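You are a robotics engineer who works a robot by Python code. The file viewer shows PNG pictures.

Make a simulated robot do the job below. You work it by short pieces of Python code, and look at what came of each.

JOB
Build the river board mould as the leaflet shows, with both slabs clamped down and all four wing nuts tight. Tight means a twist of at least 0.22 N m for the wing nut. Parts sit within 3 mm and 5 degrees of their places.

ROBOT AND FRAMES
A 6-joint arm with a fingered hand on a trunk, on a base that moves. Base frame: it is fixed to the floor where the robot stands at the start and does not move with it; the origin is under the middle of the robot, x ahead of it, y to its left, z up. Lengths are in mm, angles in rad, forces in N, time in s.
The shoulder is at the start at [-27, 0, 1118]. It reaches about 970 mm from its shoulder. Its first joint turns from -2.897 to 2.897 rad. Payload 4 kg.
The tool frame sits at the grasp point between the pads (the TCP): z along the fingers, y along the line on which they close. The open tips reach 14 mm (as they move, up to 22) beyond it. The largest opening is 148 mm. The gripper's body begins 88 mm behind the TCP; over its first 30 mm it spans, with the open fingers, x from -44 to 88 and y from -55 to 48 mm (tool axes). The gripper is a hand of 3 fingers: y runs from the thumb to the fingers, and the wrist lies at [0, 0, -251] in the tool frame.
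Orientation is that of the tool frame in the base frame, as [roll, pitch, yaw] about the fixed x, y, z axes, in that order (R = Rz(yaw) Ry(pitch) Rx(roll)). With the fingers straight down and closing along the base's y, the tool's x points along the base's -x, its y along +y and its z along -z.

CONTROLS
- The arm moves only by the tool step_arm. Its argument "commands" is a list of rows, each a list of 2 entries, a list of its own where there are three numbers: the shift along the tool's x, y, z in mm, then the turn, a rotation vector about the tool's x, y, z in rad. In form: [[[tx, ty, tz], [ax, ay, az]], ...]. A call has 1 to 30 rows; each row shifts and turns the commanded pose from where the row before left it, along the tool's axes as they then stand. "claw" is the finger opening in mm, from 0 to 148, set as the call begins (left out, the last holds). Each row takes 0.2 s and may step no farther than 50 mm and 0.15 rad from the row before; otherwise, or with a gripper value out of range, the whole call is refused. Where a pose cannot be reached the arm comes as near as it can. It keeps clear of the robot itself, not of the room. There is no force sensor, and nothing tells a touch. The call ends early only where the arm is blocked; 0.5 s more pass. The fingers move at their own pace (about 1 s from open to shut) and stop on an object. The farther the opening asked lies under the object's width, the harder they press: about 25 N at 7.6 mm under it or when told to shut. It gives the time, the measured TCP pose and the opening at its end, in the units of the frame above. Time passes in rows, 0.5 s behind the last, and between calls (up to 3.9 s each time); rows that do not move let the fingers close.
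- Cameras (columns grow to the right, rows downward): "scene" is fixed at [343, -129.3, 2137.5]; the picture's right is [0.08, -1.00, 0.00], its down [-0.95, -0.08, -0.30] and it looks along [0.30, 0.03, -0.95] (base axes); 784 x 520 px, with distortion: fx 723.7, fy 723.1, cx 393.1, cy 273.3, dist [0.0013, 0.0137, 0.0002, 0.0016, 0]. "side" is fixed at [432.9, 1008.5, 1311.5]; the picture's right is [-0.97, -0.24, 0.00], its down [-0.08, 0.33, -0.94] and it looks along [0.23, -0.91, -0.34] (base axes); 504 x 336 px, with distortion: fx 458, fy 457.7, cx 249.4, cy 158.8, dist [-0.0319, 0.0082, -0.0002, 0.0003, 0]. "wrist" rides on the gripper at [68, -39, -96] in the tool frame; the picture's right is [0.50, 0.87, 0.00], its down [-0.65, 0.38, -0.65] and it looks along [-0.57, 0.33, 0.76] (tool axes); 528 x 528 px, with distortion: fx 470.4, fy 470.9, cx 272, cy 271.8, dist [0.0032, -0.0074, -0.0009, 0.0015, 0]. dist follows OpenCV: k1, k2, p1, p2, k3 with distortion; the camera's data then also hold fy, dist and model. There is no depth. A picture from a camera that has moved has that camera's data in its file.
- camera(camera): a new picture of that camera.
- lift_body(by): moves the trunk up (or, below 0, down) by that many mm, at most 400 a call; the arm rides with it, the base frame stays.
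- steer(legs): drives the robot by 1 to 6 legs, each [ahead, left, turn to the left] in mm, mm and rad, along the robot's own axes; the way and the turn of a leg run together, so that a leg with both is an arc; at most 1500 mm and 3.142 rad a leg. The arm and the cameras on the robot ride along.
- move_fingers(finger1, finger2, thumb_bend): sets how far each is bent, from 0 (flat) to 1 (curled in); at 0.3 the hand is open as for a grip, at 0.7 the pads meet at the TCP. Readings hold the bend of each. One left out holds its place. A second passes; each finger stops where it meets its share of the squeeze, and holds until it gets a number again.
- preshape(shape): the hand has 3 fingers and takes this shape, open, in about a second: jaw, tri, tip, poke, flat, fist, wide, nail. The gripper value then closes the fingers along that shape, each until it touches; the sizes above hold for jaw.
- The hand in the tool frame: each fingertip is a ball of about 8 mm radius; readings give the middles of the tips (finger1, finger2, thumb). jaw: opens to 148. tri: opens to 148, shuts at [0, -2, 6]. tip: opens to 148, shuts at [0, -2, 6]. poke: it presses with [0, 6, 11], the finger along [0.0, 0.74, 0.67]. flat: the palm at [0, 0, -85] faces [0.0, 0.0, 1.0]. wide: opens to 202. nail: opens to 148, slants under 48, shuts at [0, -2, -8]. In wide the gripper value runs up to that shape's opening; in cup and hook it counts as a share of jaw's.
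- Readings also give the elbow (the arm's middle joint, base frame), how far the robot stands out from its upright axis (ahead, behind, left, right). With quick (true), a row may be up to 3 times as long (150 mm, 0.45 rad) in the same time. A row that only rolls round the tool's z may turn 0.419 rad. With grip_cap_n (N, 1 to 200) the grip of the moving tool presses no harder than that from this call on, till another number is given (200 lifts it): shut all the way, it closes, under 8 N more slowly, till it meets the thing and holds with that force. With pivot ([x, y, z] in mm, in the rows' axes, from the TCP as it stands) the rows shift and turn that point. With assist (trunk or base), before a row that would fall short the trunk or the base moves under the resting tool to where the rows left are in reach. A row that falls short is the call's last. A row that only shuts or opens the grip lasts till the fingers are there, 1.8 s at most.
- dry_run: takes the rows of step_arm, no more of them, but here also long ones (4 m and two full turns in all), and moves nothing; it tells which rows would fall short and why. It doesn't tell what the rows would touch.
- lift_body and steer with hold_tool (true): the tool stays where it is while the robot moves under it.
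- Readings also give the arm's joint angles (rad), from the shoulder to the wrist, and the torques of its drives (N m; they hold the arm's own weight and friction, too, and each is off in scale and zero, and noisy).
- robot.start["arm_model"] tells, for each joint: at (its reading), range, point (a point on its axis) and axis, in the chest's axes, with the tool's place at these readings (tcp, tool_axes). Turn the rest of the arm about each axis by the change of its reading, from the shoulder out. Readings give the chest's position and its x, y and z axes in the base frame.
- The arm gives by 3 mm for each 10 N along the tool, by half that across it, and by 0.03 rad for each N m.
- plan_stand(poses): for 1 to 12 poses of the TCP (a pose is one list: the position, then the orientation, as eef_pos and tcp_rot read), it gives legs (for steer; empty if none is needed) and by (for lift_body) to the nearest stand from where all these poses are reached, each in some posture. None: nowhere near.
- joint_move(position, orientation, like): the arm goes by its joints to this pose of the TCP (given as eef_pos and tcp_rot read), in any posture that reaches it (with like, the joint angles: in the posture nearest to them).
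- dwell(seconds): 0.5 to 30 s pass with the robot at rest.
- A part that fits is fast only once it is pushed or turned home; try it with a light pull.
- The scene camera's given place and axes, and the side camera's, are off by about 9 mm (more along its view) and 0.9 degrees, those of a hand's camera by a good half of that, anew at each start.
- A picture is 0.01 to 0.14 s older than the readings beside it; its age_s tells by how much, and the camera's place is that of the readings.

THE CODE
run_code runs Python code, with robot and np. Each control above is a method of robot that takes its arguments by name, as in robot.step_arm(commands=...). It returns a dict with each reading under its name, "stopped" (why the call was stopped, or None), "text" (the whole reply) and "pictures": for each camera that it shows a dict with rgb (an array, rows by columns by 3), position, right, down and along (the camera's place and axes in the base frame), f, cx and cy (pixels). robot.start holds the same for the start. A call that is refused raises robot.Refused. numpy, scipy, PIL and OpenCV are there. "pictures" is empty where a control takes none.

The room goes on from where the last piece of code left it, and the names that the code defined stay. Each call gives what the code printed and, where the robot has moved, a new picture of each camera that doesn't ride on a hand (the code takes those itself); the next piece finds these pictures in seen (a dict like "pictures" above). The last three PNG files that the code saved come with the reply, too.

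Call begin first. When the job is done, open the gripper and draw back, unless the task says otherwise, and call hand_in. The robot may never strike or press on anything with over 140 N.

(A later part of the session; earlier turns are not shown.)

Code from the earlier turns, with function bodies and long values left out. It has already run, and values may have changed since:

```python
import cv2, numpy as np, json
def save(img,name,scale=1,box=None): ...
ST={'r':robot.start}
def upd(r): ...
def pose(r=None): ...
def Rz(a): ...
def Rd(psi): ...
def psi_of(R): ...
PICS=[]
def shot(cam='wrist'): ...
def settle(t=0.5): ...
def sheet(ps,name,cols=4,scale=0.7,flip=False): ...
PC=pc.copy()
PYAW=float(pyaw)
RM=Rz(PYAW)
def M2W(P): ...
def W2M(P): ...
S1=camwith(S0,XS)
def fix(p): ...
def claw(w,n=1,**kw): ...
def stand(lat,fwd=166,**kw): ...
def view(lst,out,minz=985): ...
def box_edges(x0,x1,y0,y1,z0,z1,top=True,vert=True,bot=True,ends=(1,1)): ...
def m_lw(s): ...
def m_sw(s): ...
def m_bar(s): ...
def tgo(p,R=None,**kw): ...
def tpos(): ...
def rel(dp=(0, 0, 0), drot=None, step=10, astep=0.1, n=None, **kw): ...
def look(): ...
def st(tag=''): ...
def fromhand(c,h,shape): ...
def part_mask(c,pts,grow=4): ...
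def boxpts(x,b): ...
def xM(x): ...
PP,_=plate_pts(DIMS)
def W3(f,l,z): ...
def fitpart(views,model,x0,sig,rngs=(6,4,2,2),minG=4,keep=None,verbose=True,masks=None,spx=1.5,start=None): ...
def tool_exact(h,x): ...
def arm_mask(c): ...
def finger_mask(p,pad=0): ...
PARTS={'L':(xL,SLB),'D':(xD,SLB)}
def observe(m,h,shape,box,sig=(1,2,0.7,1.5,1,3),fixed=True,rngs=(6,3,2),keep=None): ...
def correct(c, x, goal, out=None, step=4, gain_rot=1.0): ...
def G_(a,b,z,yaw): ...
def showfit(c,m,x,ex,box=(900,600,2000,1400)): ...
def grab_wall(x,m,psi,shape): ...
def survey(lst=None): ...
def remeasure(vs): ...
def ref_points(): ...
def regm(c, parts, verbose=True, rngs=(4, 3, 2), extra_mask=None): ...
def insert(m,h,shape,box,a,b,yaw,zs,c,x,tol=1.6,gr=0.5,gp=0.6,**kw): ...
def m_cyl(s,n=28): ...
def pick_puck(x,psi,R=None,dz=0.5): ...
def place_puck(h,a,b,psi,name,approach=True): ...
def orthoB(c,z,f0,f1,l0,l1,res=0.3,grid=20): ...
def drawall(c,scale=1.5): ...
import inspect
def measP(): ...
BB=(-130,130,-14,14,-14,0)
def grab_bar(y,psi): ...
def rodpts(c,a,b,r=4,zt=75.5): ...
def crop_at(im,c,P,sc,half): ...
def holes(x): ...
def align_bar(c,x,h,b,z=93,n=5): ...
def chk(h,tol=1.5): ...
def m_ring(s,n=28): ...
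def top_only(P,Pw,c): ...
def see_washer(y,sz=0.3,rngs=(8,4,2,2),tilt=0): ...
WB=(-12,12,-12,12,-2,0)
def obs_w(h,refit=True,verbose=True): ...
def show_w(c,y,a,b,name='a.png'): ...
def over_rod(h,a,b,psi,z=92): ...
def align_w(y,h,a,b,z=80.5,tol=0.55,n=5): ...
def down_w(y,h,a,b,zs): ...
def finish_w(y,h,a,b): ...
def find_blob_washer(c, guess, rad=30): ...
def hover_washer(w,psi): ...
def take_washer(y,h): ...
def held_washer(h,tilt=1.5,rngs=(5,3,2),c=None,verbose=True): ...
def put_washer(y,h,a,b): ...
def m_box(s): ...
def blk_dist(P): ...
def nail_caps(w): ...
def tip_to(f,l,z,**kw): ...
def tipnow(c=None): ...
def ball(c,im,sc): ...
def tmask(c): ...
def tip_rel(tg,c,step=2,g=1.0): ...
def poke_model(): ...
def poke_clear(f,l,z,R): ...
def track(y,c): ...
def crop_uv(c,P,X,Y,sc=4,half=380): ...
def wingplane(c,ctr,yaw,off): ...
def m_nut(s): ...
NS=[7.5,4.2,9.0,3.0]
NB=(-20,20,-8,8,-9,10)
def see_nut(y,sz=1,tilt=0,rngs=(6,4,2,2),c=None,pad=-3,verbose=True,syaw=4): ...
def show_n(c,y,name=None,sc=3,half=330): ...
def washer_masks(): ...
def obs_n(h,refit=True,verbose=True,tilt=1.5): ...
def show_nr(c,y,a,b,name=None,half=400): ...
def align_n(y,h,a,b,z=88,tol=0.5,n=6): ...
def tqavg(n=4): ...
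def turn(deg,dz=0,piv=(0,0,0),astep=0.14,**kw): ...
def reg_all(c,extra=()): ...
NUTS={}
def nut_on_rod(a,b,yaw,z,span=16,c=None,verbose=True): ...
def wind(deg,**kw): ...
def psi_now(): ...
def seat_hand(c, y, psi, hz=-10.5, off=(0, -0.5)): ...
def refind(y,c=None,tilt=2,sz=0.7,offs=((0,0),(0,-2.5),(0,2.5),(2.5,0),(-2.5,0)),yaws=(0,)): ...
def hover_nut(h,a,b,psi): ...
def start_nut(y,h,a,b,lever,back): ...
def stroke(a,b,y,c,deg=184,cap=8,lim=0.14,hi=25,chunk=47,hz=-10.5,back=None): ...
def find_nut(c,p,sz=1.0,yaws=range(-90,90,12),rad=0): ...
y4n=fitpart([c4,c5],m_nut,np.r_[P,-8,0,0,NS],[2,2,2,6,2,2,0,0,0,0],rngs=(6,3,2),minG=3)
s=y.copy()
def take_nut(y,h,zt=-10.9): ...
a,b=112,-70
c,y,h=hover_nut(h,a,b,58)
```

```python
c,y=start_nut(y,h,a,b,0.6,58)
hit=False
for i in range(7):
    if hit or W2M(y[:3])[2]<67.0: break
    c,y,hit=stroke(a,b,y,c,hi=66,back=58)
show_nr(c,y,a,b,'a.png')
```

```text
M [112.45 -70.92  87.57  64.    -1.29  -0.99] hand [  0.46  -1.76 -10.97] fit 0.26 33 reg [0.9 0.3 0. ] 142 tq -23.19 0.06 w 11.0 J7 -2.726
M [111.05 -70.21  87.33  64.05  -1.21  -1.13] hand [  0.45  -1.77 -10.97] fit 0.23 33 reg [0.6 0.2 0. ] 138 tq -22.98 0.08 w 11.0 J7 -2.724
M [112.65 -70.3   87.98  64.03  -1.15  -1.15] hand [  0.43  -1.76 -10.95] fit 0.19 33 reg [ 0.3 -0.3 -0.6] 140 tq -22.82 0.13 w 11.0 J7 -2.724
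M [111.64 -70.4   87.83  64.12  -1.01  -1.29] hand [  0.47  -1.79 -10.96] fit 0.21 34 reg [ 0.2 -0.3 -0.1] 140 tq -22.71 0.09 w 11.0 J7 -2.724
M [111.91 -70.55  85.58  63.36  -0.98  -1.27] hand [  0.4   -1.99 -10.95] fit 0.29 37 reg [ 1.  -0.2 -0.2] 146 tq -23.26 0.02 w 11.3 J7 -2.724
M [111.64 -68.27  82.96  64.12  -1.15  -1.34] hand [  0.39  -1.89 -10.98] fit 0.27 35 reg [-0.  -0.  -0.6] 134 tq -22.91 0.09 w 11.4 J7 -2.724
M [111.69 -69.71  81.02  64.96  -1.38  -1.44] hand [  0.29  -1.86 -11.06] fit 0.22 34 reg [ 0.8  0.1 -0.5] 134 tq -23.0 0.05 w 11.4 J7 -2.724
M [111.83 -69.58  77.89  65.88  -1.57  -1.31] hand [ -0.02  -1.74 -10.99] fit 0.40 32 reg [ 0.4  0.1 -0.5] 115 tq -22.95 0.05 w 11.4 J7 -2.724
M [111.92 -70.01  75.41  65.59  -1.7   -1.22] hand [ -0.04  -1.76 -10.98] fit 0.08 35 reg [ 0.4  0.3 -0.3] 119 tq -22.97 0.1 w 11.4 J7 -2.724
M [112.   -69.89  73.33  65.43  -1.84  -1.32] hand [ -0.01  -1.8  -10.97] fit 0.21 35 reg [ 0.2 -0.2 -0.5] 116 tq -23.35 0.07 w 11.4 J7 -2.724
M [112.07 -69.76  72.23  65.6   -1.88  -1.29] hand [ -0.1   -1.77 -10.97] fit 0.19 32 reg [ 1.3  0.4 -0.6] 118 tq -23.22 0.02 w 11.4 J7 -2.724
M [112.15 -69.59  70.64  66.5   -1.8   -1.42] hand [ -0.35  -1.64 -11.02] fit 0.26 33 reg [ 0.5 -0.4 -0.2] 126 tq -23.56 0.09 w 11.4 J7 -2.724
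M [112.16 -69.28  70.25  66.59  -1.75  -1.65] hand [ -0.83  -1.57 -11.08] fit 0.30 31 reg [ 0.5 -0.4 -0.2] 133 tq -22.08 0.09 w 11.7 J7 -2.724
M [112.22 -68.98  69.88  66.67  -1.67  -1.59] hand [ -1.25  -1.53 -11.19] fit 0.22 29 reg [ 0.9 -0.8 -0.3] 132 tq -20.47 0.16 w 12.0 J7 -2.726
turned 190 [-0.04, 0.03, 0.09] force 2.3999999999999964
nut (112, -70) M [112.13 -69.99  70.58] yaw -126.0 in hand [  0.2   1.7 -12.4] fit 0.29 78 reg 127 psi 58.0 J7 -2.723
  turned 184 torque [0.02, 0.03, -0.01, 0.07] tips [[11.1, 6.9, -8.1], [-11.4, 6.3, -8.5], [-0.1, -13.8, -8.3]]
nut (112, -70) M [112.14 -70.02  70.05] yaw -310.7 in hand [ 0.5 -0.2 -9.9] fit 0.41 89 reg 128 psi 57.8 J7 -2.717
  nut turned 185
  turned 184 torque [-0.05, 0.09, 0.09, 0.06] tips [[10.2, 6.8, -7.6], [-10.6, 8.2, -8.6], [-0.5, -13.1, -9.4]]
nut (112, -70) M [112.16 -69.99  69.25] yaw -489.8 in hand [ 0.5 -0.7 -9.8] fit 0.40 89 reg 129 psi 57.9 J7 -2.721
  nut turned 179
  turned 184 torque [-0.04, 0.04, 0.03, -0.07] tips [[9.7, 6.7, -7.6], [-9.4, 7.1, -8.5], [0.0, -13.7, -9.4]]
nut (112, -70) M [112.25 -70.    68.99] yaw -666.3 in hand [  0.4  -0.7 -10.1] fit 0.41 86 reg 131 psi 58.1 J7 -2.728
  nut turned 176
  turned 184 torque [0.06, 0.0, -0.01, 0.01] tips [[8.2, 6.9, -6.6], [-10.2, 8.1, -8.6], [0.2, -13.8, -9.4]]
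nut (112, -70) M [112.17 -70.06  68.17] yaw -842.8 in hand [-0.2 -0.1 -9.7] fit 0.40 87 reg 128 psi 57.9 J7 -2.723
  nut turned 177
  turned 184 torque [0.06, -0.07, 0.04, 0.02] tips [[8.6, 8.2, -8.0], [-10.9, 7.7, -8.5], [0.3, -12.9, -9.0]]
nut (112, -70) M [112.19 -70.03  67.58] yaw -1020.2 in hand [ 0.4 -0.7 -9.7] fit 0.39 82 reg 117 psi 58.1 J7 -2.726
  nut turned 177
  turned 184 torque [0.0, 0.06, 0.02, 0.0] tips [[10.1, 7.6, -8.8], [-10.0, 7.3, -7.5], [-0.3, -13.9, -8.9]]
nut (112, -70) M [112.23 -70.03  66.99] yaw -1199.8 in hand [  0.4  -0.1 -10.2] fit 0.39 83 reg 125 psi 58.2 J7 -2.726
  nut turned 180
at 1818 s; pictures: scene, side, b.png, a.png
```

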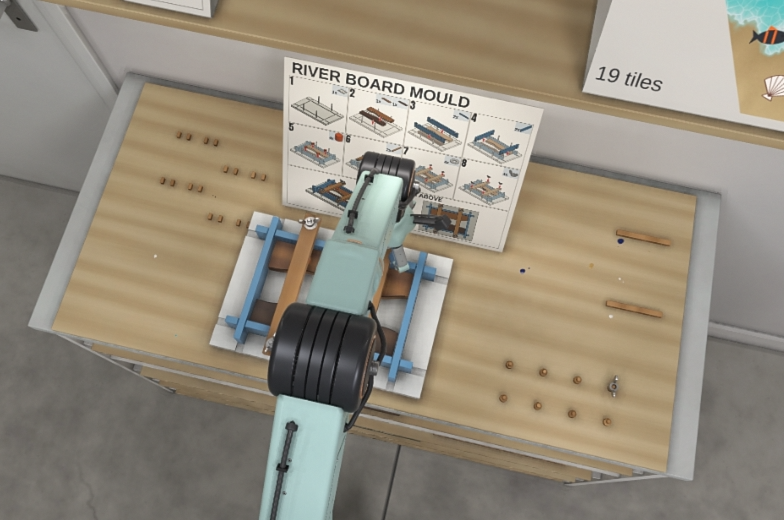

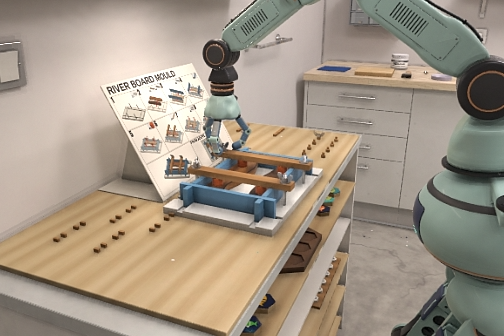

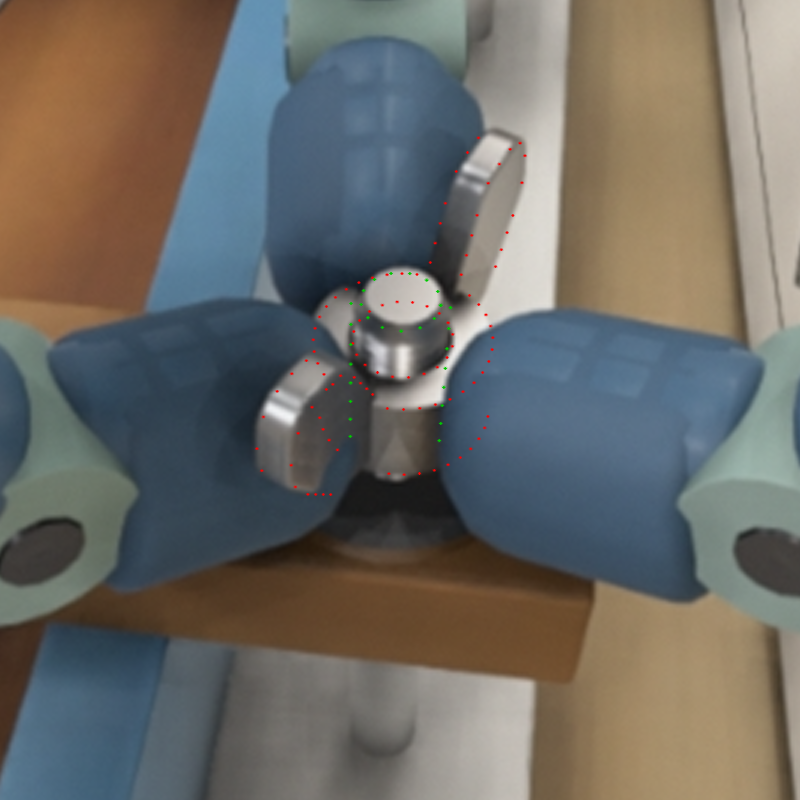

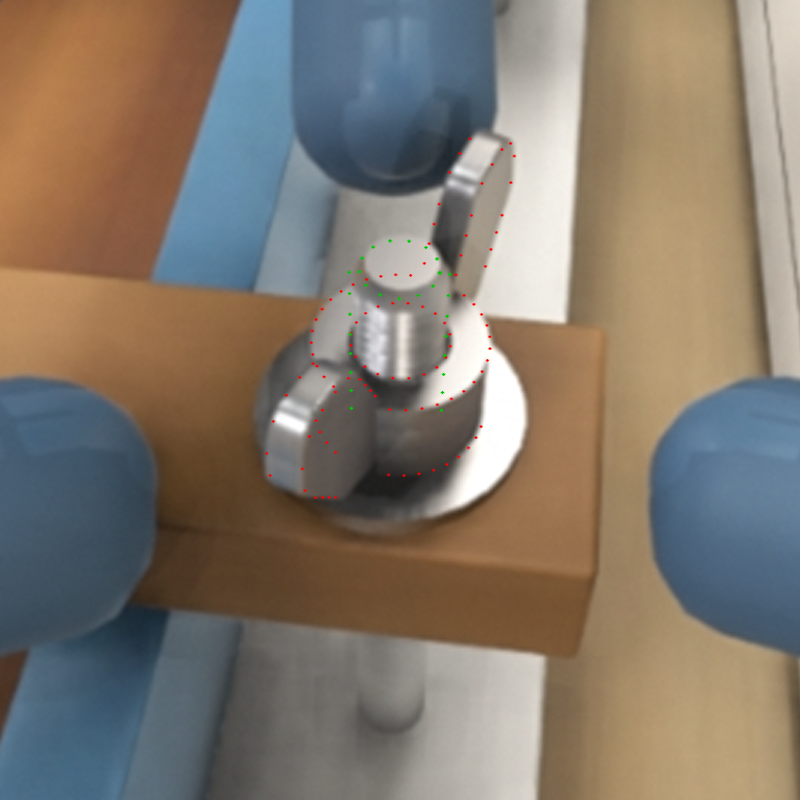

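```python
rel((0,0,35),step=8); tgo(np.r_[tpos()[:2],1005],step=20); tgo(W3(650,-40,1005),Rd(-8.6),step=30)
stand(-330,180)
y=y4n.copy(); y[4:6]=0
tgo(np.r_[y[:2],1000],Rd(y[3]),claw=36,step=30); Rt=pose()[1]
tgo(y[:3]+[0,0,22]+Rt@[0,1.0,0],step=15); c,y,h=see_nut(y)
rel(pose()[1]@(h[0]-[0,-1.0,0]),(0,0,(y[3]-psi_of(pose()[1])+90)%180-90),step=6); c,y,h=see_nut(y); show_n(c,y,'a.png')
if ST['fit'][1]>60:
    rel(pose()[1]@((h[0]-[0,-1.0,-8])*[.8,.8,1]),step=3); c,y,h=see_nut(y); c,y,h=take_nut(y,h,zt=-11.5)
```

```text
stand: fwd 184 lat -326 head -0.132
nut in hand [ 0.57 -1.37 22.41] ypr [ 0.1 -0.2  0. ] z 881.5 fit 0.16 101 tips [[23.2, 13.4, -7.6], [-22.5, 12.9, -7.8], [0.2, -26.5, -7.8]] tq -19.44
nut in hand [ 0.38 -1.51  0.32] ypr [-0.1  0.1  0. ] z 881.6 fit 0.20 92 tips [[23.2, 13.4, -7.6], [-22.5, 12.9, -7.8], [0.2, -26.5, -7.8]] tq -19.79
nut in hand [ 0.52 -0.75 -8.51] ypr [0.  0.1 0. ] z 881.6 fit 0.23 89 tips [[23.2, 13.4, -7.6], [-22.5, 12.9, -7.8], [0.2, -26.5, -7.8]] tq -19.82
nut in hand [ -0.65  -0.51 -10.95] ypr [0.  0.1 0.1] z 881.5 fit 0.30 90 tips [[23.2, 13.4, -7.6], [-22.5, 12.9, -7.8], [0.2, -26.5, -7.8]] tq -19.29
nut in hand [ -0.79  -1.56 -12.11] ypr [-0.   0.   0.1] z 881.2 fit 0.26 88 tips [[23.2, 13.4, -7.6], [-22.5, 12.9, -7.8], [0.2, -26.5, -7.8]] tq -19.56
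nut in hand [  0.3   -0.75 -10.97] ypr [-0.1  0.   0. ] z 881.5 fit 0.26 89 tips [[23.2, 13.4, -7.6], [-22.5, 12.9, -7.8], [0.2, -26.5, -7.8]] tq -19.42
nut in hand [  0.4   -0.81 -12.16] ypr [0.1 0.  0. ] z 881.3 fit 0.29 87 tips [[23.2, 13.4, -7.6], [-22.5, 12.9, -7.8], [0.2, -26.5, -7.8]] tq -19.89
 p [ 572.116 -503.852  869.342] w 13.3 tips [[11.0, 7.5, -8.4], [-10.6, 6.8, -9.6], [0.2, -15.6, -8.8]] tq [0.93, -19.09, 0.31, -3.48, -0.02, 0.06, 0.08]
nut in hand [ -0.46  -1.11 -12.15] ypr [-0.2 -1.1  0.6] z 891.1 fit 0.28 31 tips [[10.7, 6.1, -9.0], [-10.5, 5.8, -8.6], [-0.6, -13.6, -7.8]] tq -19.13
at 1841 s; pictures: scene, side, a.png, b.png
```

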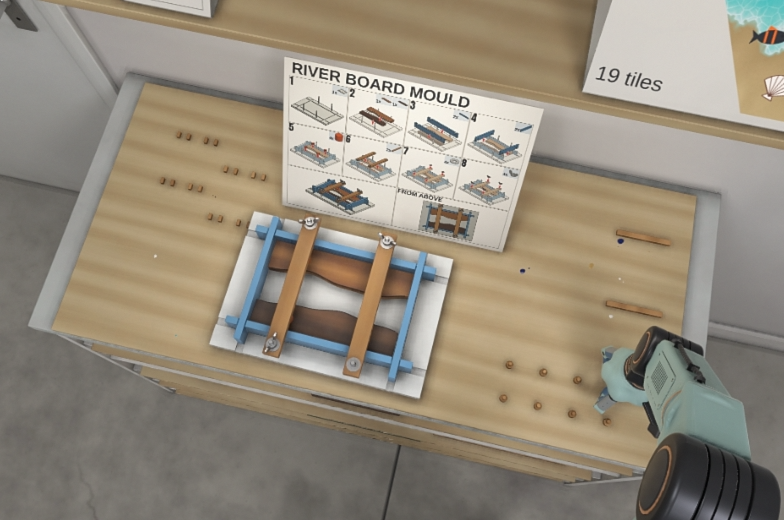

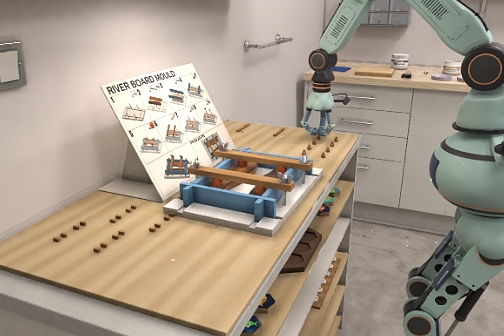

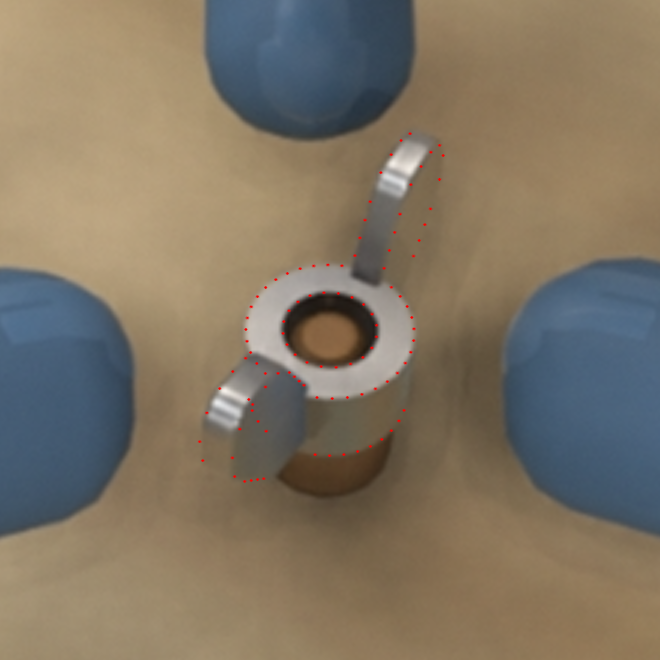

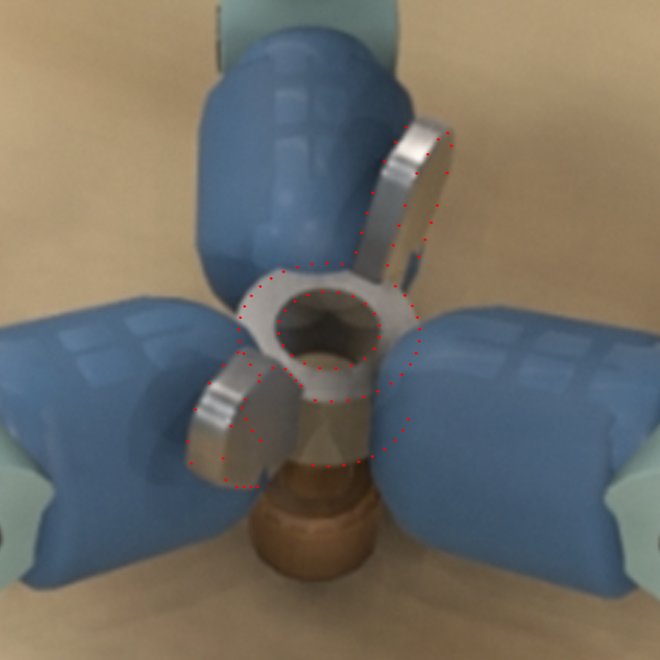

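```python
rel((0,0,32),step=8); tgo(np.r_[tpos()[:2],1008],step=15)
stand(87,195)
a,b=-112,-70
c,y,h=hover_nut(h,a,b,-10)
```

```text
stand: fwd 192 lat 92 head -0.129
reg [ 1.89  0.99 -0.22] med 0.35 352
nut in hand [ -0.46  -1.16 -12.17] ypr [-0.  -1.6  0.6] z 990.0 fit 0.31 28 tips [[10.6, 5.9, -9.7], [-10.5, 5.8, -8.6], [-0.6, -13.6, -7.8]] tq -13.81
[-110.987  -68.812  110.614   -0.295   -1.797    0.505]
t 1850.8 p [564.4 -54.9 978.9] psi -10.4 z [ 0.005 -0.001 -1.   ] w 12.0 q [0.175, 0.248, 0.0, 2.168, 0.03, 0.621, -1.716] base [203.0, 64.4, -0.129] trunk [-297.0, 20.0]
at 1851 s; pictures: scene, side, a.png
```

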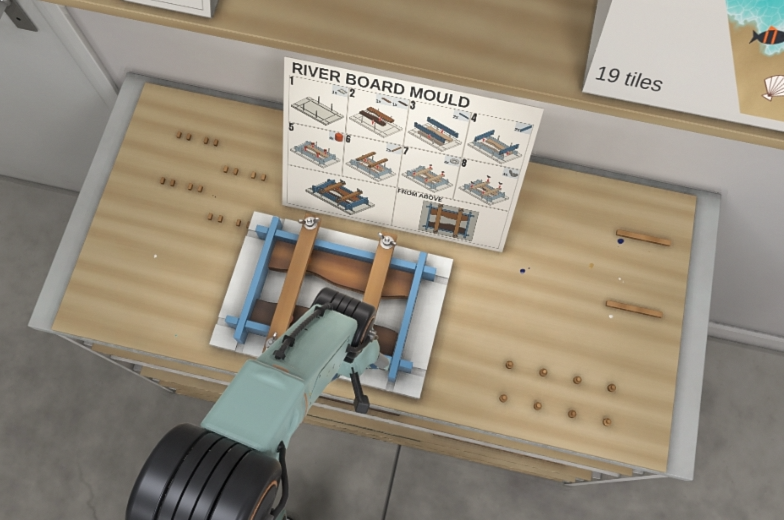

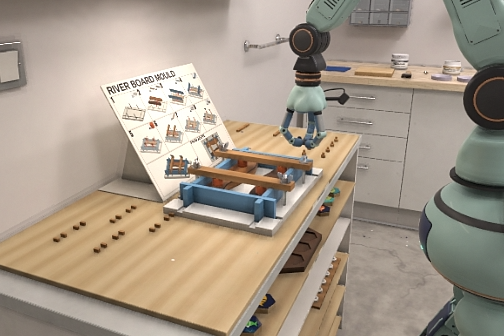

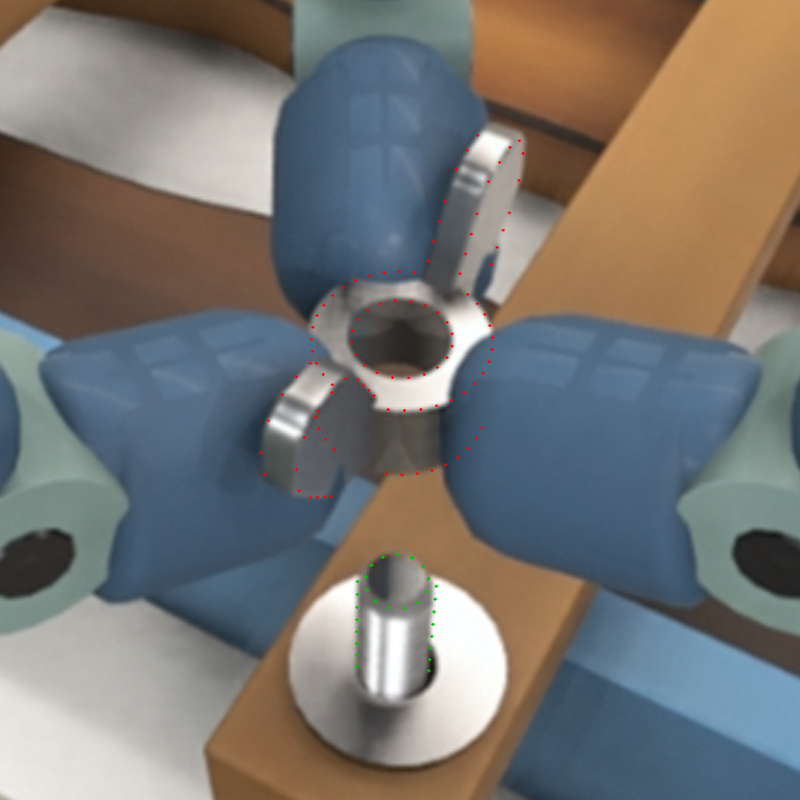

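```python
c,y=start_nut(y,h,a,b,0.42,-15)
hit=False
for i in range(7):
    if hit or W2M(y[:3])[2]<67.0: break
    c,y,hit=stroke(a,b,y,c,hi=40)
show_nr(c,y,a,b,'a.png')
```

```text
M [-112.18  -69.78   88.13    0.37   -1.7     0.43] hand [ -0.53  -1.21 -12.17] fit 0.20 26 reg [ 0.9  0.1 -0.4] 224 tq -14.52 0.1 w 12.0 J7 -1.721
M [-112.18  -69.61   85.43    0.34   -1.79    0.01] hand [ -0.56  -0.95 -12.25] fit 0.12 28 reg [0.5 0.4 0.2] 210 tq -14.38 0.11 w 12.0 J7 -1.721
M [-112.24  -69.68   83.01    0.32   -1.88   -0.28] hand [ -0.54  -0.98 -12.35] fit 0.13 27 reg [ 1.6  0.  -0.4] 197 tq -15.03 0.08 w 12.0 J7 -1.723
M [-112.19  -69.7    81.51    0.28   -1.91   -0.4 ] hand [ -0.52  -0.98 -12.39] fit 0.13 27 reg [ 0.6  0.  -0.9] 189 tq -14.88 0.12 w 12.0 J7 -1.723
M [-111.99  -70.28   77.28    0.43   -1.87   -0.74] hand [ -0.65  -0.88 -12.49] fit 0.17 27 reg [1.4 0.1 0.3] 186 tq -14.62 0.0 w 12.1 J7 -1.724
M [-112.    -70.33   75.35    0.56   -1.74   -0.91] hand [ -0.64  -0.95 -12.58] fit 0.19 28 reg [ 0.7  0.2 -0.3] 178 tq -14.71 0.07 w 12.1 J7 -1.724
M [-111.88  -70.31   72.75    0.65   -1.49   -0.76] hand [ -0.84  -1.04 -12.59] fit 0.25 29 reg [ 1.1 -0.7 -0. ] 169 tq -14.71 0.11 w 12.5 J7 -1.724
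M [-111.7   -70.02   71.67    1.13   -1.47   -0.96] hand [ -1.29  -0.9  -12.59] fit 0.26 27 reg [1.  0.9 0.5] 165 tq -14.31 0.05 w 12.6 J7 -1.724
M [-111.48  -69.9    70.59    1.56   -1.07   -1.05] hand [ -1.4   -1.05 -12.61] fit 0.37 26 reg [ 0.5 -0.2  0.2] 163 tq -14.29 0.1 w 12.0 J7 -1.723
M [-111.3   -69.75   70.29    1.31   -1.1    -1.22] hand [ -1.54  -0.96 -12.66] fit 0.23 26 reg [ 0.6 -0.2  0.2] 164 tq -13.25 0.13 w 12.2 J7 -1.723
turned 190 [-0.06, -0.01, 0.03] force -2.6825396825396832
nut (-112, -70) M [-112.15  -69.86   70.68] yaw -192.4 in hand [  1.9   1.  -13. ] fit 0.31 74 reg 199 psi -15.3 J7 -1.653
  turned 184 torque [0.06, 0.06, 0.09, 0.0] tips [[10.7, 8.1, -8.3], [-10.1, 6.6, -7.0], [-0.2, -13.8, -8.4]]
nut (-112, -70) M [-112.11  -69.97   70.13] yaw -374.2 in hand [ 0.1 -0.4 -9.9] fit 0.34 85 reg 199 psi -11.3 J7 -1.721
  nut turned 182
  turned 184 torque [0.01, 0.01, 0.06, -0.07] tips [[8.0, 7.1, -7.6], [-12.4, 7.4, -8.6], [0.3, -14.2, -8.0]]
nut (-112, -70) M [-112.25  -69.68   69.62] yaw -554.0 in hand [  0.1   0.4 -10. ] fit 0.27 78 reg 207 psi -13.2 J7 -1.686
  nut turned 180
  turned 184 torque [0.01, -0.01, -0.06, 0.02] tips [[10.8, 6.9, -8.2], [-10.8, 6.2, -8.5], [0.5, -13.2, -8.7]]
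nut (-112, -70) M [-112.23  -69.7    68.89] yaw -734.2 in hand [-0.2 -0.7 -9.5] fit 0.37 79 reg 207 psi -13.1 J7 -1.688
  nut turned 180
  turned 184 torque [0.01, -0.04, 0.07, 0.02] tips [[10.3, 7.3, -8.2], [-9.7, 8.0, -8.2], [0.8, -13.4, -9.2]]
nut (-112, -70) M [-112.33  -69.61   68.57] yaw -910.6 in hand [  0.6  -0.6 -10.2] fit 0.39 84 reg 189 psi -13.3 J7 -1.682
  nut turned 176
  turned 184 torque [-0.01, 0.07, 0.04, 0.02] tips [[10.2, 6.8, -9.3], [-10.2, 7.8, -7.8], [0.3, -12.9, -8.4]]
nut (-112, -70) M [-112.28  -69.66   67.58] yaw -1088.6 in hand [ -0.1  -0.8 -10.2] fit 0.41 82 reg 200 psi -9.5 J7 -1.749
  nut turned 178
  turned 184 torque [-0.05, -0.01, -0.01, -0.04] tips [[9.7, 7.6, -9.4], [-9.8, 8.5, -6.9], [-0.2, -13.4, -9.7]]
nut (-112, -70) M [-112.32  -69.62   67.25] yaw -1264.8 in hand [-0.1  0.2 -8.5] fit 0.37 82 reg 206 psi -7.8 J7 -1.787
  nut turned 176
  turned 184 torque [0.0, 0.01, 0.0, 0.09] tips [[11.2, 7.8, -9.7], [-8.7, 9.7, -8.1], [-0.8, -13.0, -9.1]]
nut (-112, -70) M [-112.33  -69.65   66.81] yaw -1438.1 in hand [  0.4  -0.5 -10.5] fit 0.40 84 reg 197 psi -3.9 J7 -1.841
  nut turned 173
at 1964 s; pictures: scene, side, b.png, a.png
```

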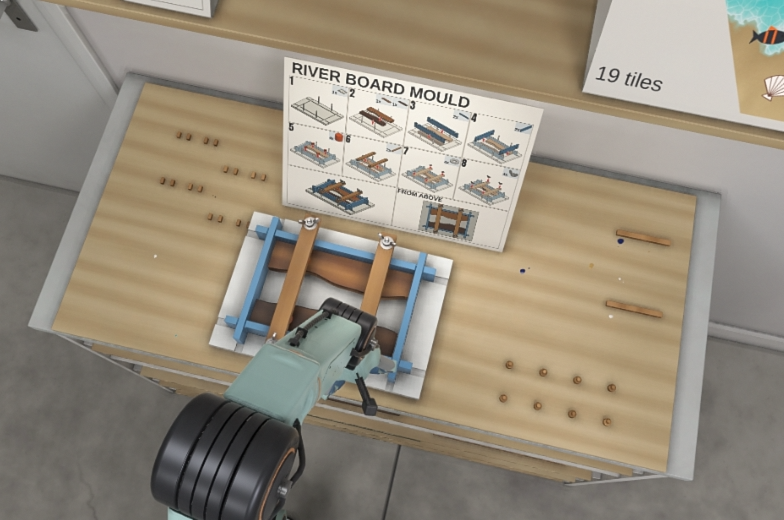

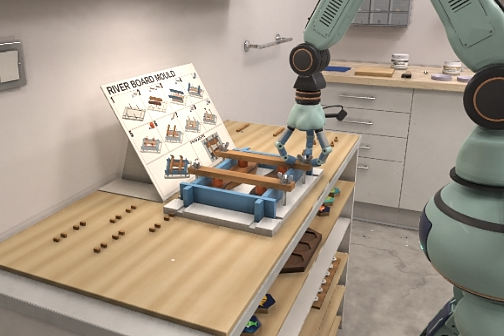

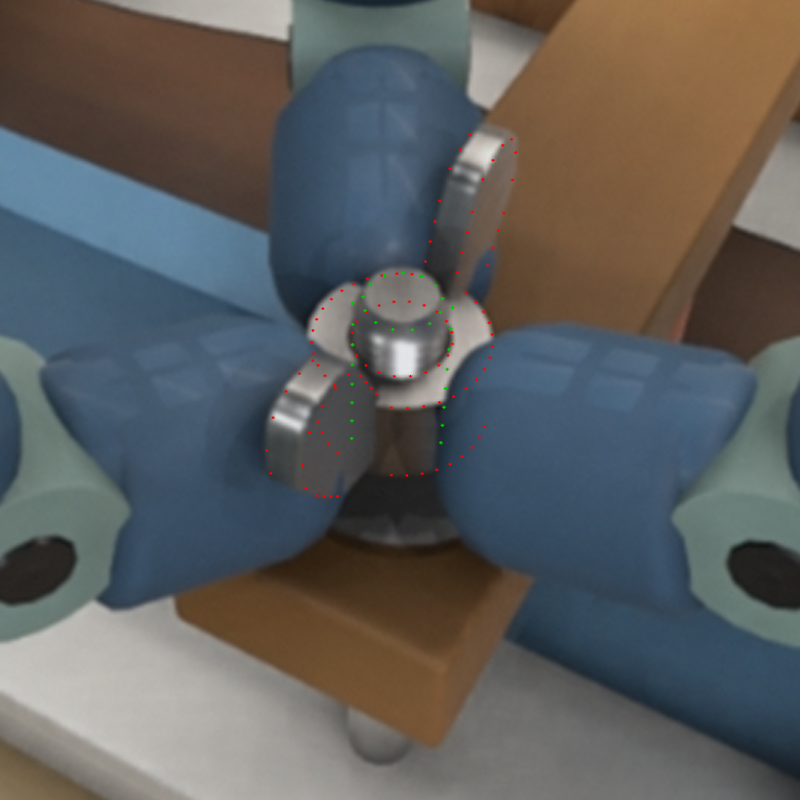

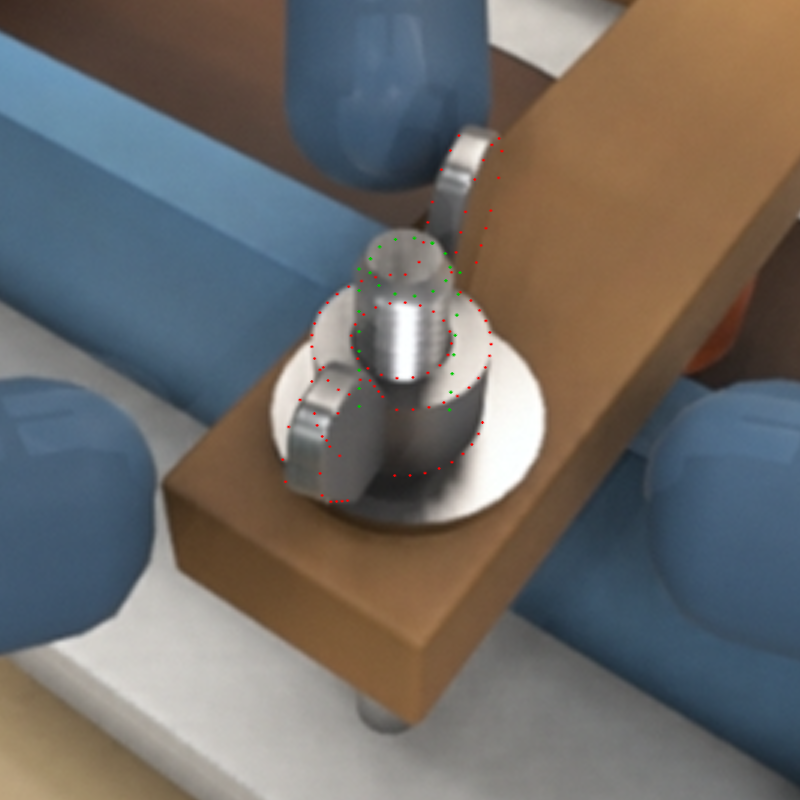

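```python
rel((0,0,35),step=8); tgo(np.r_[tpos()[:2],1010],step=20); tgo(W3(560,-190,1030),Rd(-38),step=35); settle()
sN=fix(shot('scene')); dN=fix(shot('side'))
def plate_fit(cs):
    def res_fit(c):
        pass
    x0=np.r_[PC,PYAW,0,0]
    return None
im=drawall(sN,5); save(im,'a.png',1,(950,950,2400,2100))
g0=cv2.cvtColor(S1['rgb'],cv2.COLOR_RGB2GRAY).astype(np.float32); g1=cv2.cvtColor(sN['rgb'],cv2.COLOR_RGB2GRAY).astype(np.float32)
def m_plate(s): return box_edges(-s[0]/2,s[0]/2,-s[1]/2,s[1]/2,-16,0,vert=False,bot=False)
print(PP.min(0),PP.max(0))
ext=PP.max(0)-PP.min(0)
for c in(S1,sN):
    y_=fitpart([c],m_plate,np.r_[PC,PYAW,0,0,ext[0],ext[1]],[3,3,0,2,0,0,0,0],rngs=(4,2,2),masks=[np.zeros(c['rgb'].shape[:2],bool)])
```

```text
[-130. -190.    0.] [130. 190.   0.]
fit [688.57  -7.71 879.42 -10.13   0.     0.   260.   380.  ] med 0.07 px n [423] sd [0.18 0.21 0.08]
fit [687.15  -7.29 879.42 -10.26   0.     0.   260.   380.  ] med 0.11 px n [409] sd [0.19 0.22 0.09]
at 1969 s; pictures: scene, side, a.png
```

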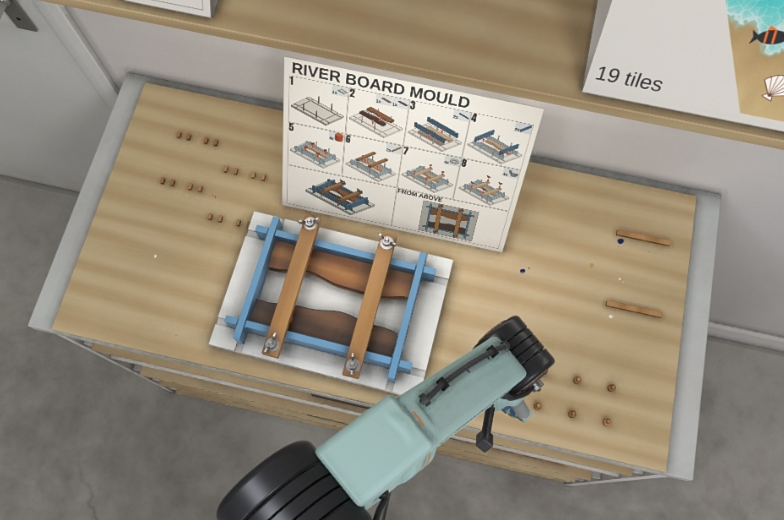

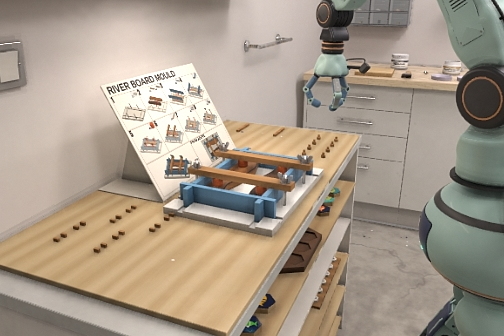

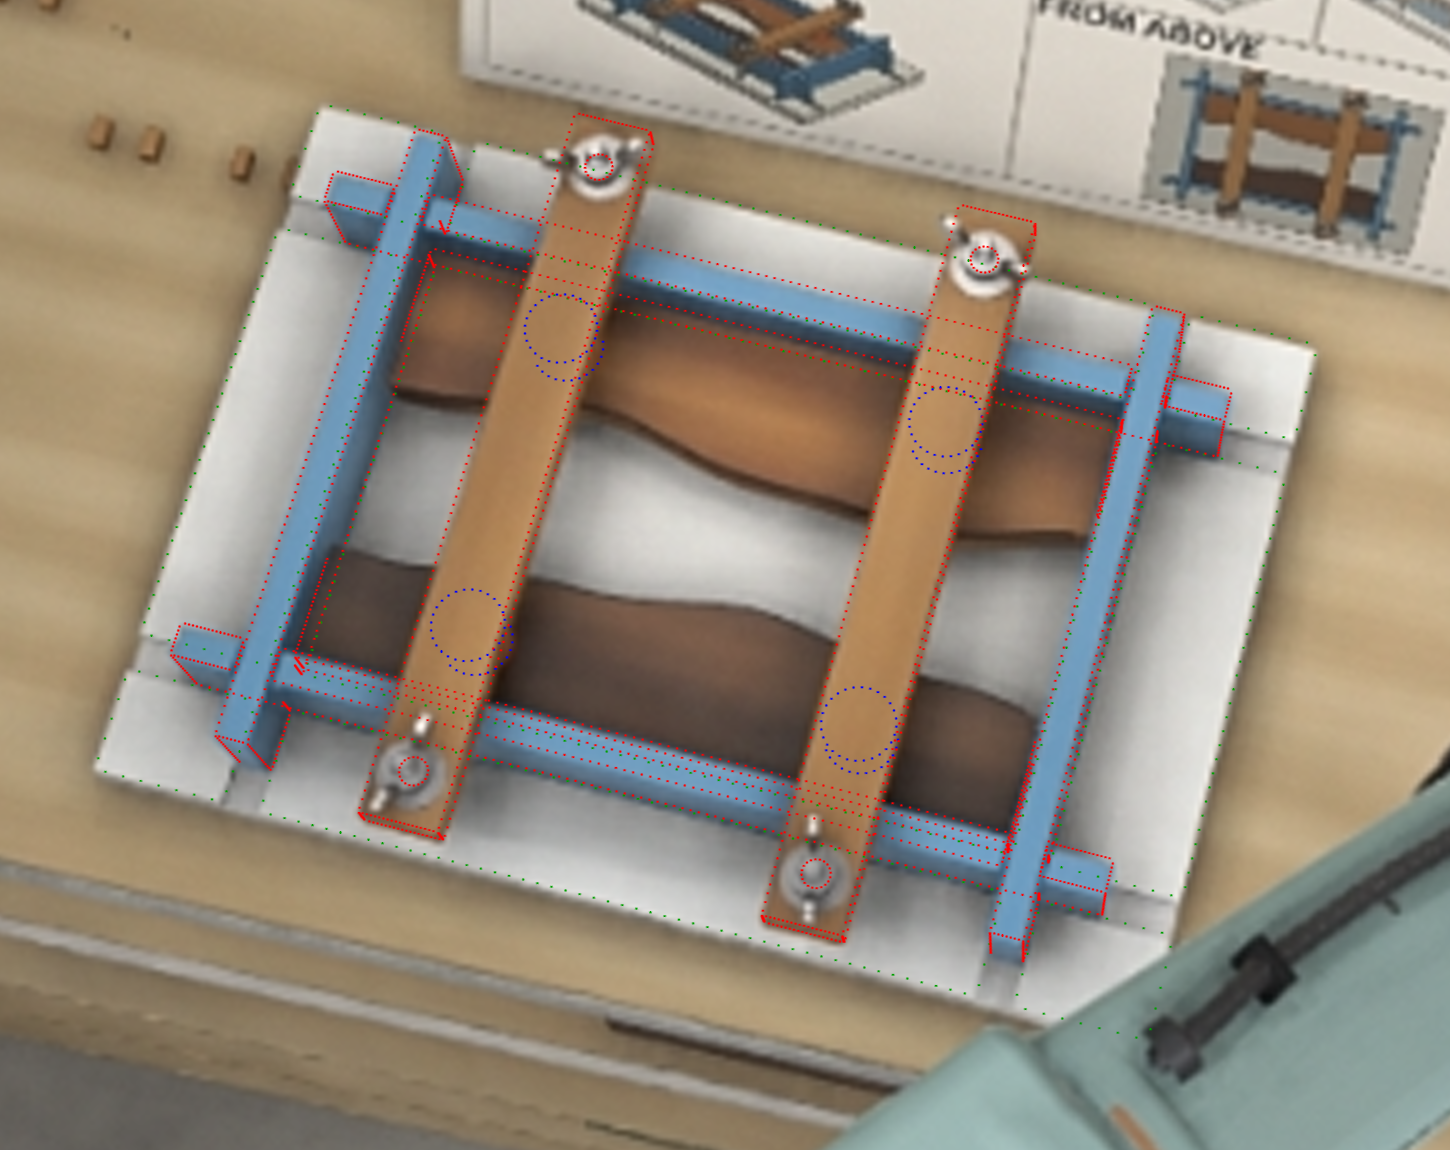

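```python
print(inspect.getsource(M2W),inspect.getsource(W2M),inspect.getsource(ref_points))
def shift_frame(dp,dyaw):
    global PC,PYAW,RM
    old=np.array(PC,float); Rr=Rz(dyaw); PC=old+np.r_[dp[:2],0]; PYAW=PYAW+dyaw; RM=Rz(PYAW)
    def mv(x): x=np.array(x,float); x[:3]=PC+Rr@(x[:3]-old); x[3]+=dyaw; return x
    for k,(x,b_) in list(PARTS.items()): PARTS[k]=(mv(x),b_)
    for k in list(NUTS): NUTS[k]=mv(NUTS[k])
shift_frame(np.array([687.15-688.57,-7.29+7.71]),-0.13)
print(PC,PYAW,M2W([0,0,0]),xM(PARTS['W1'][0]))
```

```text
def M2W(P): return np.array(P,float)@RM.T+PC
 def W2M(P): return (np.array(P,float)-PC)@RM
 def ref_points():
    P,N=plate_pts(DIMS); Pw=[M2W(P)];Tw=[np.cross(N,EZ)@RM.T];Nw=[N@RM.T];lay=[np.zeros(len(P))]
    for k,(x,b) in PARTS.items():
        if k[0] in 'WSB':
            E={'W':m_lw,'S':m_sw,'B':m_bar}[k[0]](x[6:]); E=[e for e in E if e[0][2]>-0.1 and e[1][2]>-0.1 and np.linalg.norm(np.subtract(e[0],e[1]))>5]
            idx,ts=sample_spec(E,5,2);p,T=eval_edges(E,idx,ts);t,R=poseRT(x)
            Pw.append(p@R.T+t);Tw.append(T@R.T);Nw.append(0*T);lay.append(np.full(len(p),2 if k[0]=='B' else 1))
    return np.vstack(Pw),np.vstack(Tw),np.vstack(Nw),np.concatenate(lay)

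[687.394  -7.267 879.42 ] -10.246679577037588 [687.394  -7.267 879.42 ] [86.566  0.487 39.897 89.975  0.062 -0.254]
at 1969 s; pictures: none, as the robot has not moved
```

```python
upd(robot.preshape(shape='jaw')); claw(148,1); tgo(W3(600,-60,1030),Rd(-38),step=35)
def survey2():
    vs=[]; view([(M2W([0,0,30]),330,PYAW,60),(M2W([0,-30,30]),290,PYAW-90,58),(M2W([0,60,20]),290,PYAW-90,42),(M2W([0,-60,20]),290,PYAW-90,42),(M2W([0,30,30]),290,PYAW+80,58)],vs,minz=985)
    return [reg_all(c) for c in vs]
vs=survey2(); print(len(vs),[c['r']['time_s'] for c in vs])
def remeasure2(vs):
    occ=lambda c,ks:np.any([part_mask(c,boxpts(*PARTS[k]),2) for k in ks],0)
    nm=lambda c:np.any([part_mask(c,boxpts(y_,NB),2)|part_mask(c,boxpts(np.r_[M2W([a_,b_,57]),0,0,0],WB),2) for (a_,b_),y_ in NUTS.items()],0)
    for k in['BL','BR']:
        y_=fitpart(vs,m_bar,PARTS[k][0],[1,1,1,0.5,0.3,1]+[0]*5,rngs=(4,3,2),masks=[finger_mask(c)|nm(c) for c in vs],verbose=False); print(k,xM(y_).round(2),'%.2f %d'%ST['fit']); PARTS[k]=(y_,BB)
    for k in['W1','W2','S1','S2']:
        x,b_=PARTS[k]; x=x.copy(); x[5]=0
        y_=fitpart(vs,m_lw if k[0]=='W' else m_sw,x,[2,2,2,1,1,0.5]+[0]*5,rngs=(4,3,2),keep=lambda P,Pw,c:P[:,2]>-1,verbose=False,masks=[finger_mask(c)|occ(c,['BL','BR'])|nm(c) for c in vs]); print(k,xM(y_).round(2),'%.2f %d'%ST['fit']); PARTS[k]=(y_,b_)
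    for k in['PBL','PBR','PFL','PFR']:
        y_=fitpart(vs,m_cyl,PARTS[k][0],[2,2,0,0,0,0,0,0],rngs=(5,3,2),verbose=False,keep=lambda P,Pw,c:P[:,2]<-5,masks=[finger_mask(c)|occ(c,['BL','BR']) for c in vs]); print(k,xM(y_)[:3].round(2),'%.2f %d'%ST['fit'])
remeasure2(vs)
sheet([drawall(c,1.5) for c in vs],'a.png',2,1,True)
```

```text
5 [1973.7, 1977.3, 1979.1, 1980.8, 1986.6]
BL [-0.09 69.67 54.98 -0.   -0.11  0.81] 0.31 1098
BR [  0.06 -69.85  55.05   0.17  -0.13  -0.61] 0.16 1104
W1 [86.55  0.   40.02 90.01 -0.02 -0.36] 0.17 869
W2 [-85.59   1.03  40.43  90.     0.08  -0.05] 0.16 800
S1 [   1.11 -135.97   39.96    0.04   -0.03   -0.3 ] 0.10 564
S2 [  0.25 136.35  40.12   0.     0.     0.04] 0.18 459
PBL [55.92 70.25 40.11] 0.87 32
PBR [ 55.9  -70.94  40.03] 0.36 33
PFL [-56.14  70.15  40.51] 0.47 33
PFR [-56.35 -69.76  40.2 ] 0.24 28
at 1987 s; pictures: scene, side
```

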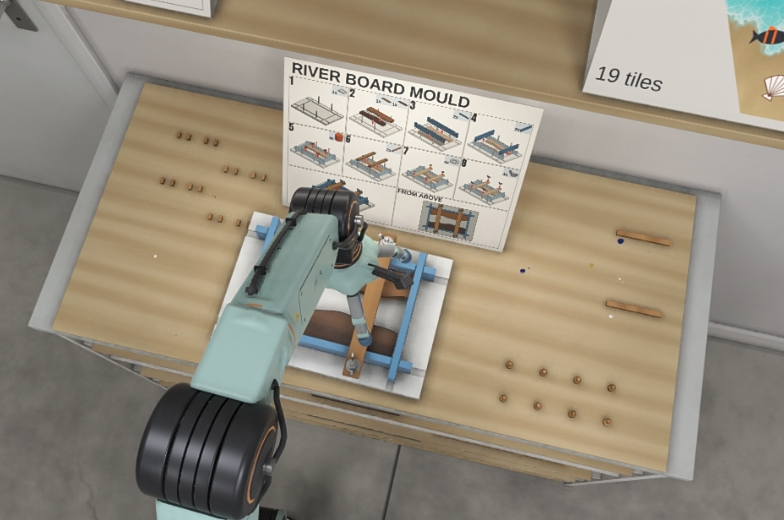

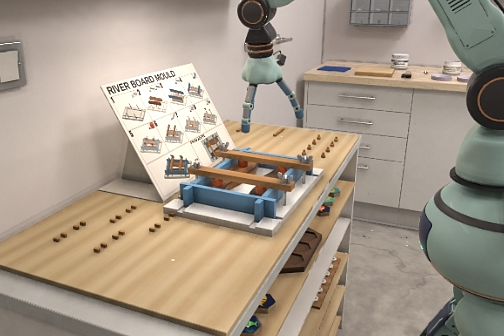

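```python
sheet([drawall(c,1.5) for c in(vs[0],vs[1],vs[2],vs[4])],'a.png',2,1,True)
```

```text
at 1987 s; pictures: a.png
```

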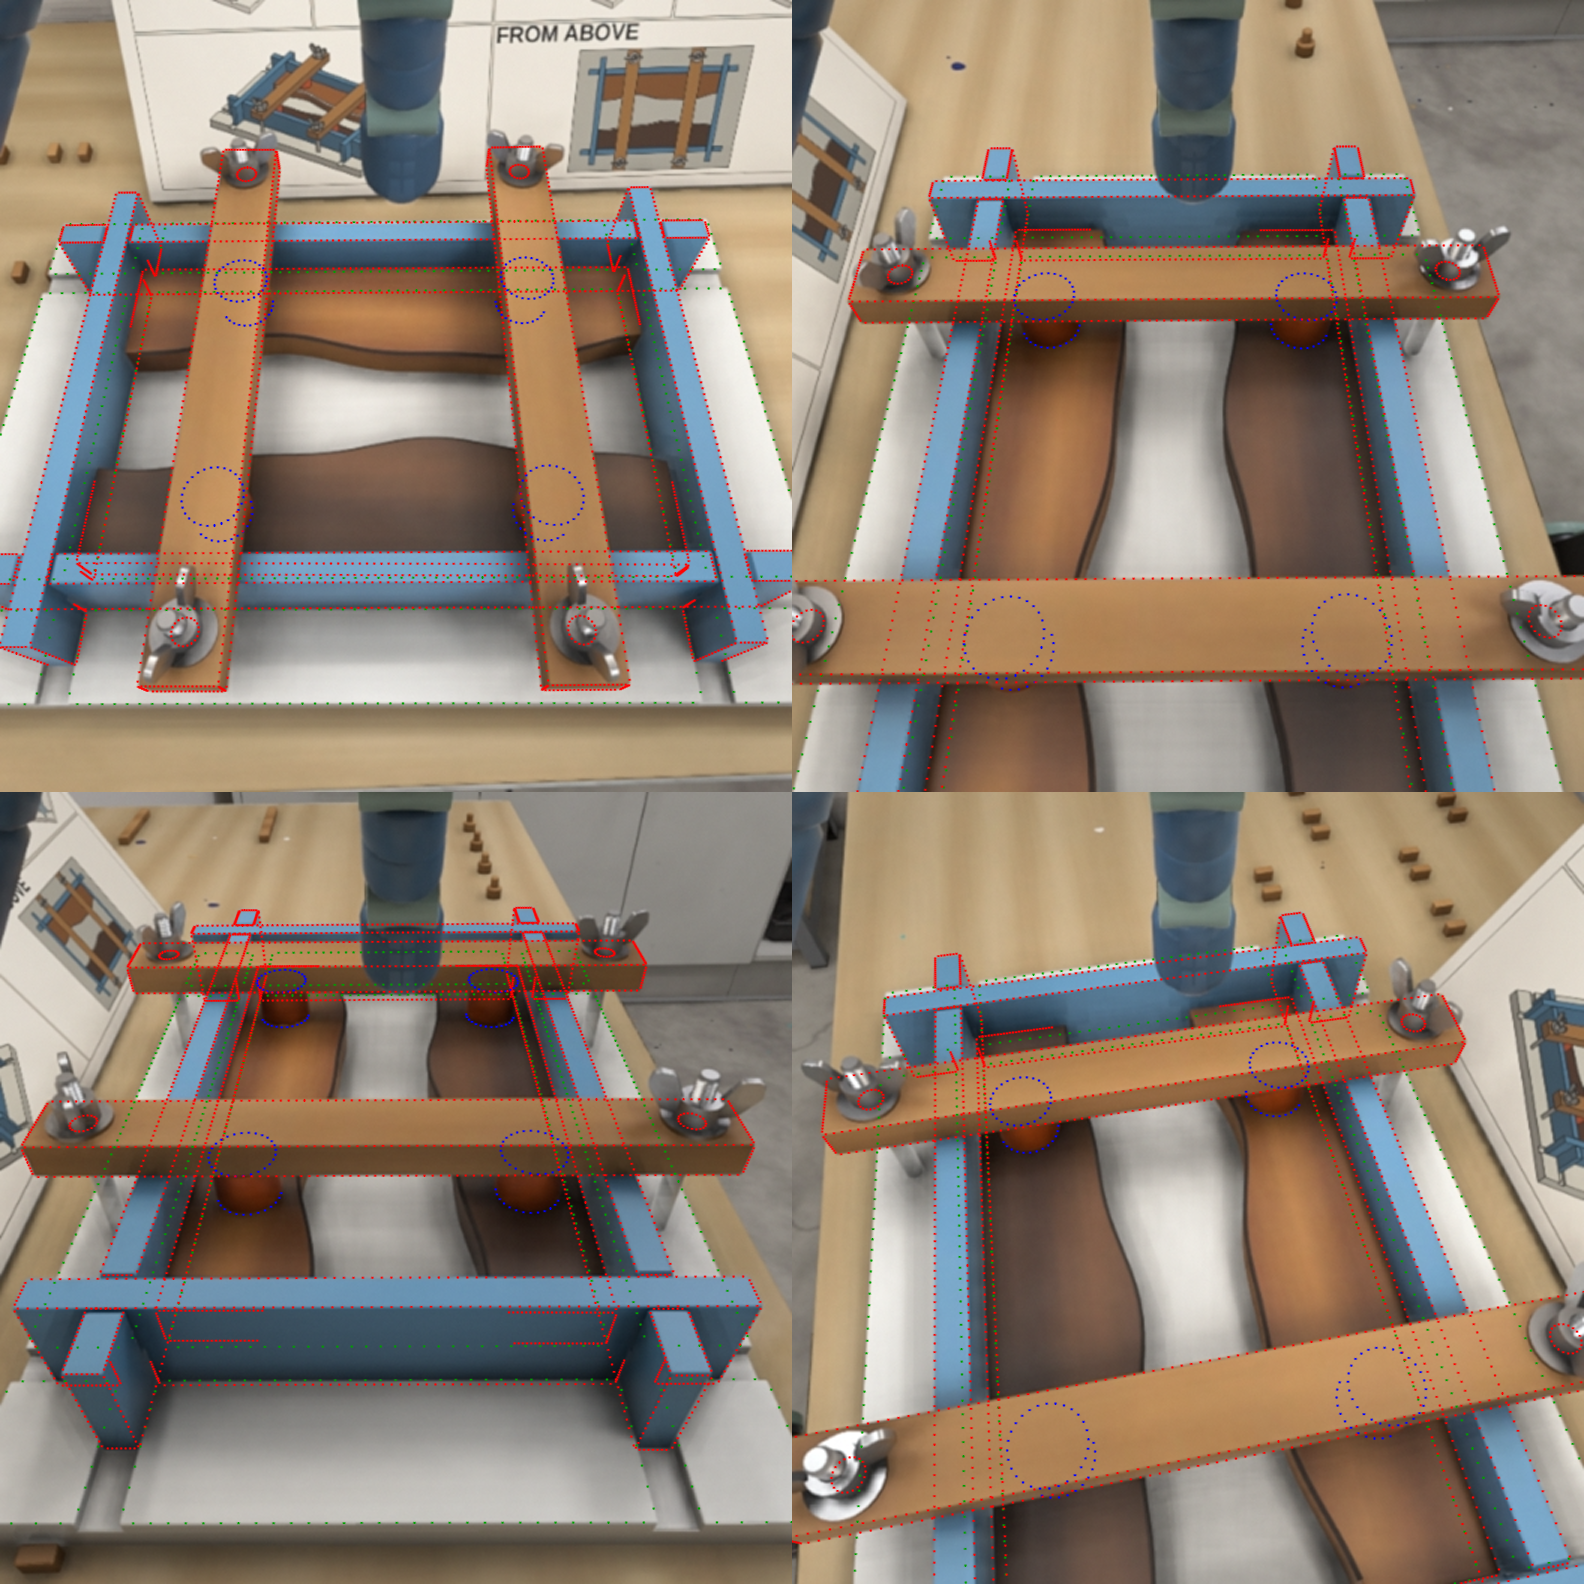

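```python
cand=[p for p in PICS if p['cam']=='wrist' and 200<p['r']['time_s']<900 and p['r']['width']>140 and np.linalg.norm(p['tp'][:2]-PC[:2])<160 and p['tp'][2]>1000]
print([(p['id'],p['r']['time_s']) for p in cand])
sheet(cand[:18],'a.png',6,0.5,True)
```

```text
[(82, 318.4), (152, 430.1), (153, 436.9), (207, 529.1), (208, 532.7), (209, 536.4), (248, 593.1), (249, 597.1), (250, 600.7), (284, 650.8), (285, 654.5), (329, 824.2), (330, 827.8), (331, 831.5), (332, 835.2), (355, 883.0), (356, 886.7), (357, 890.5)]
at 1987 s; pictures: a.png
```

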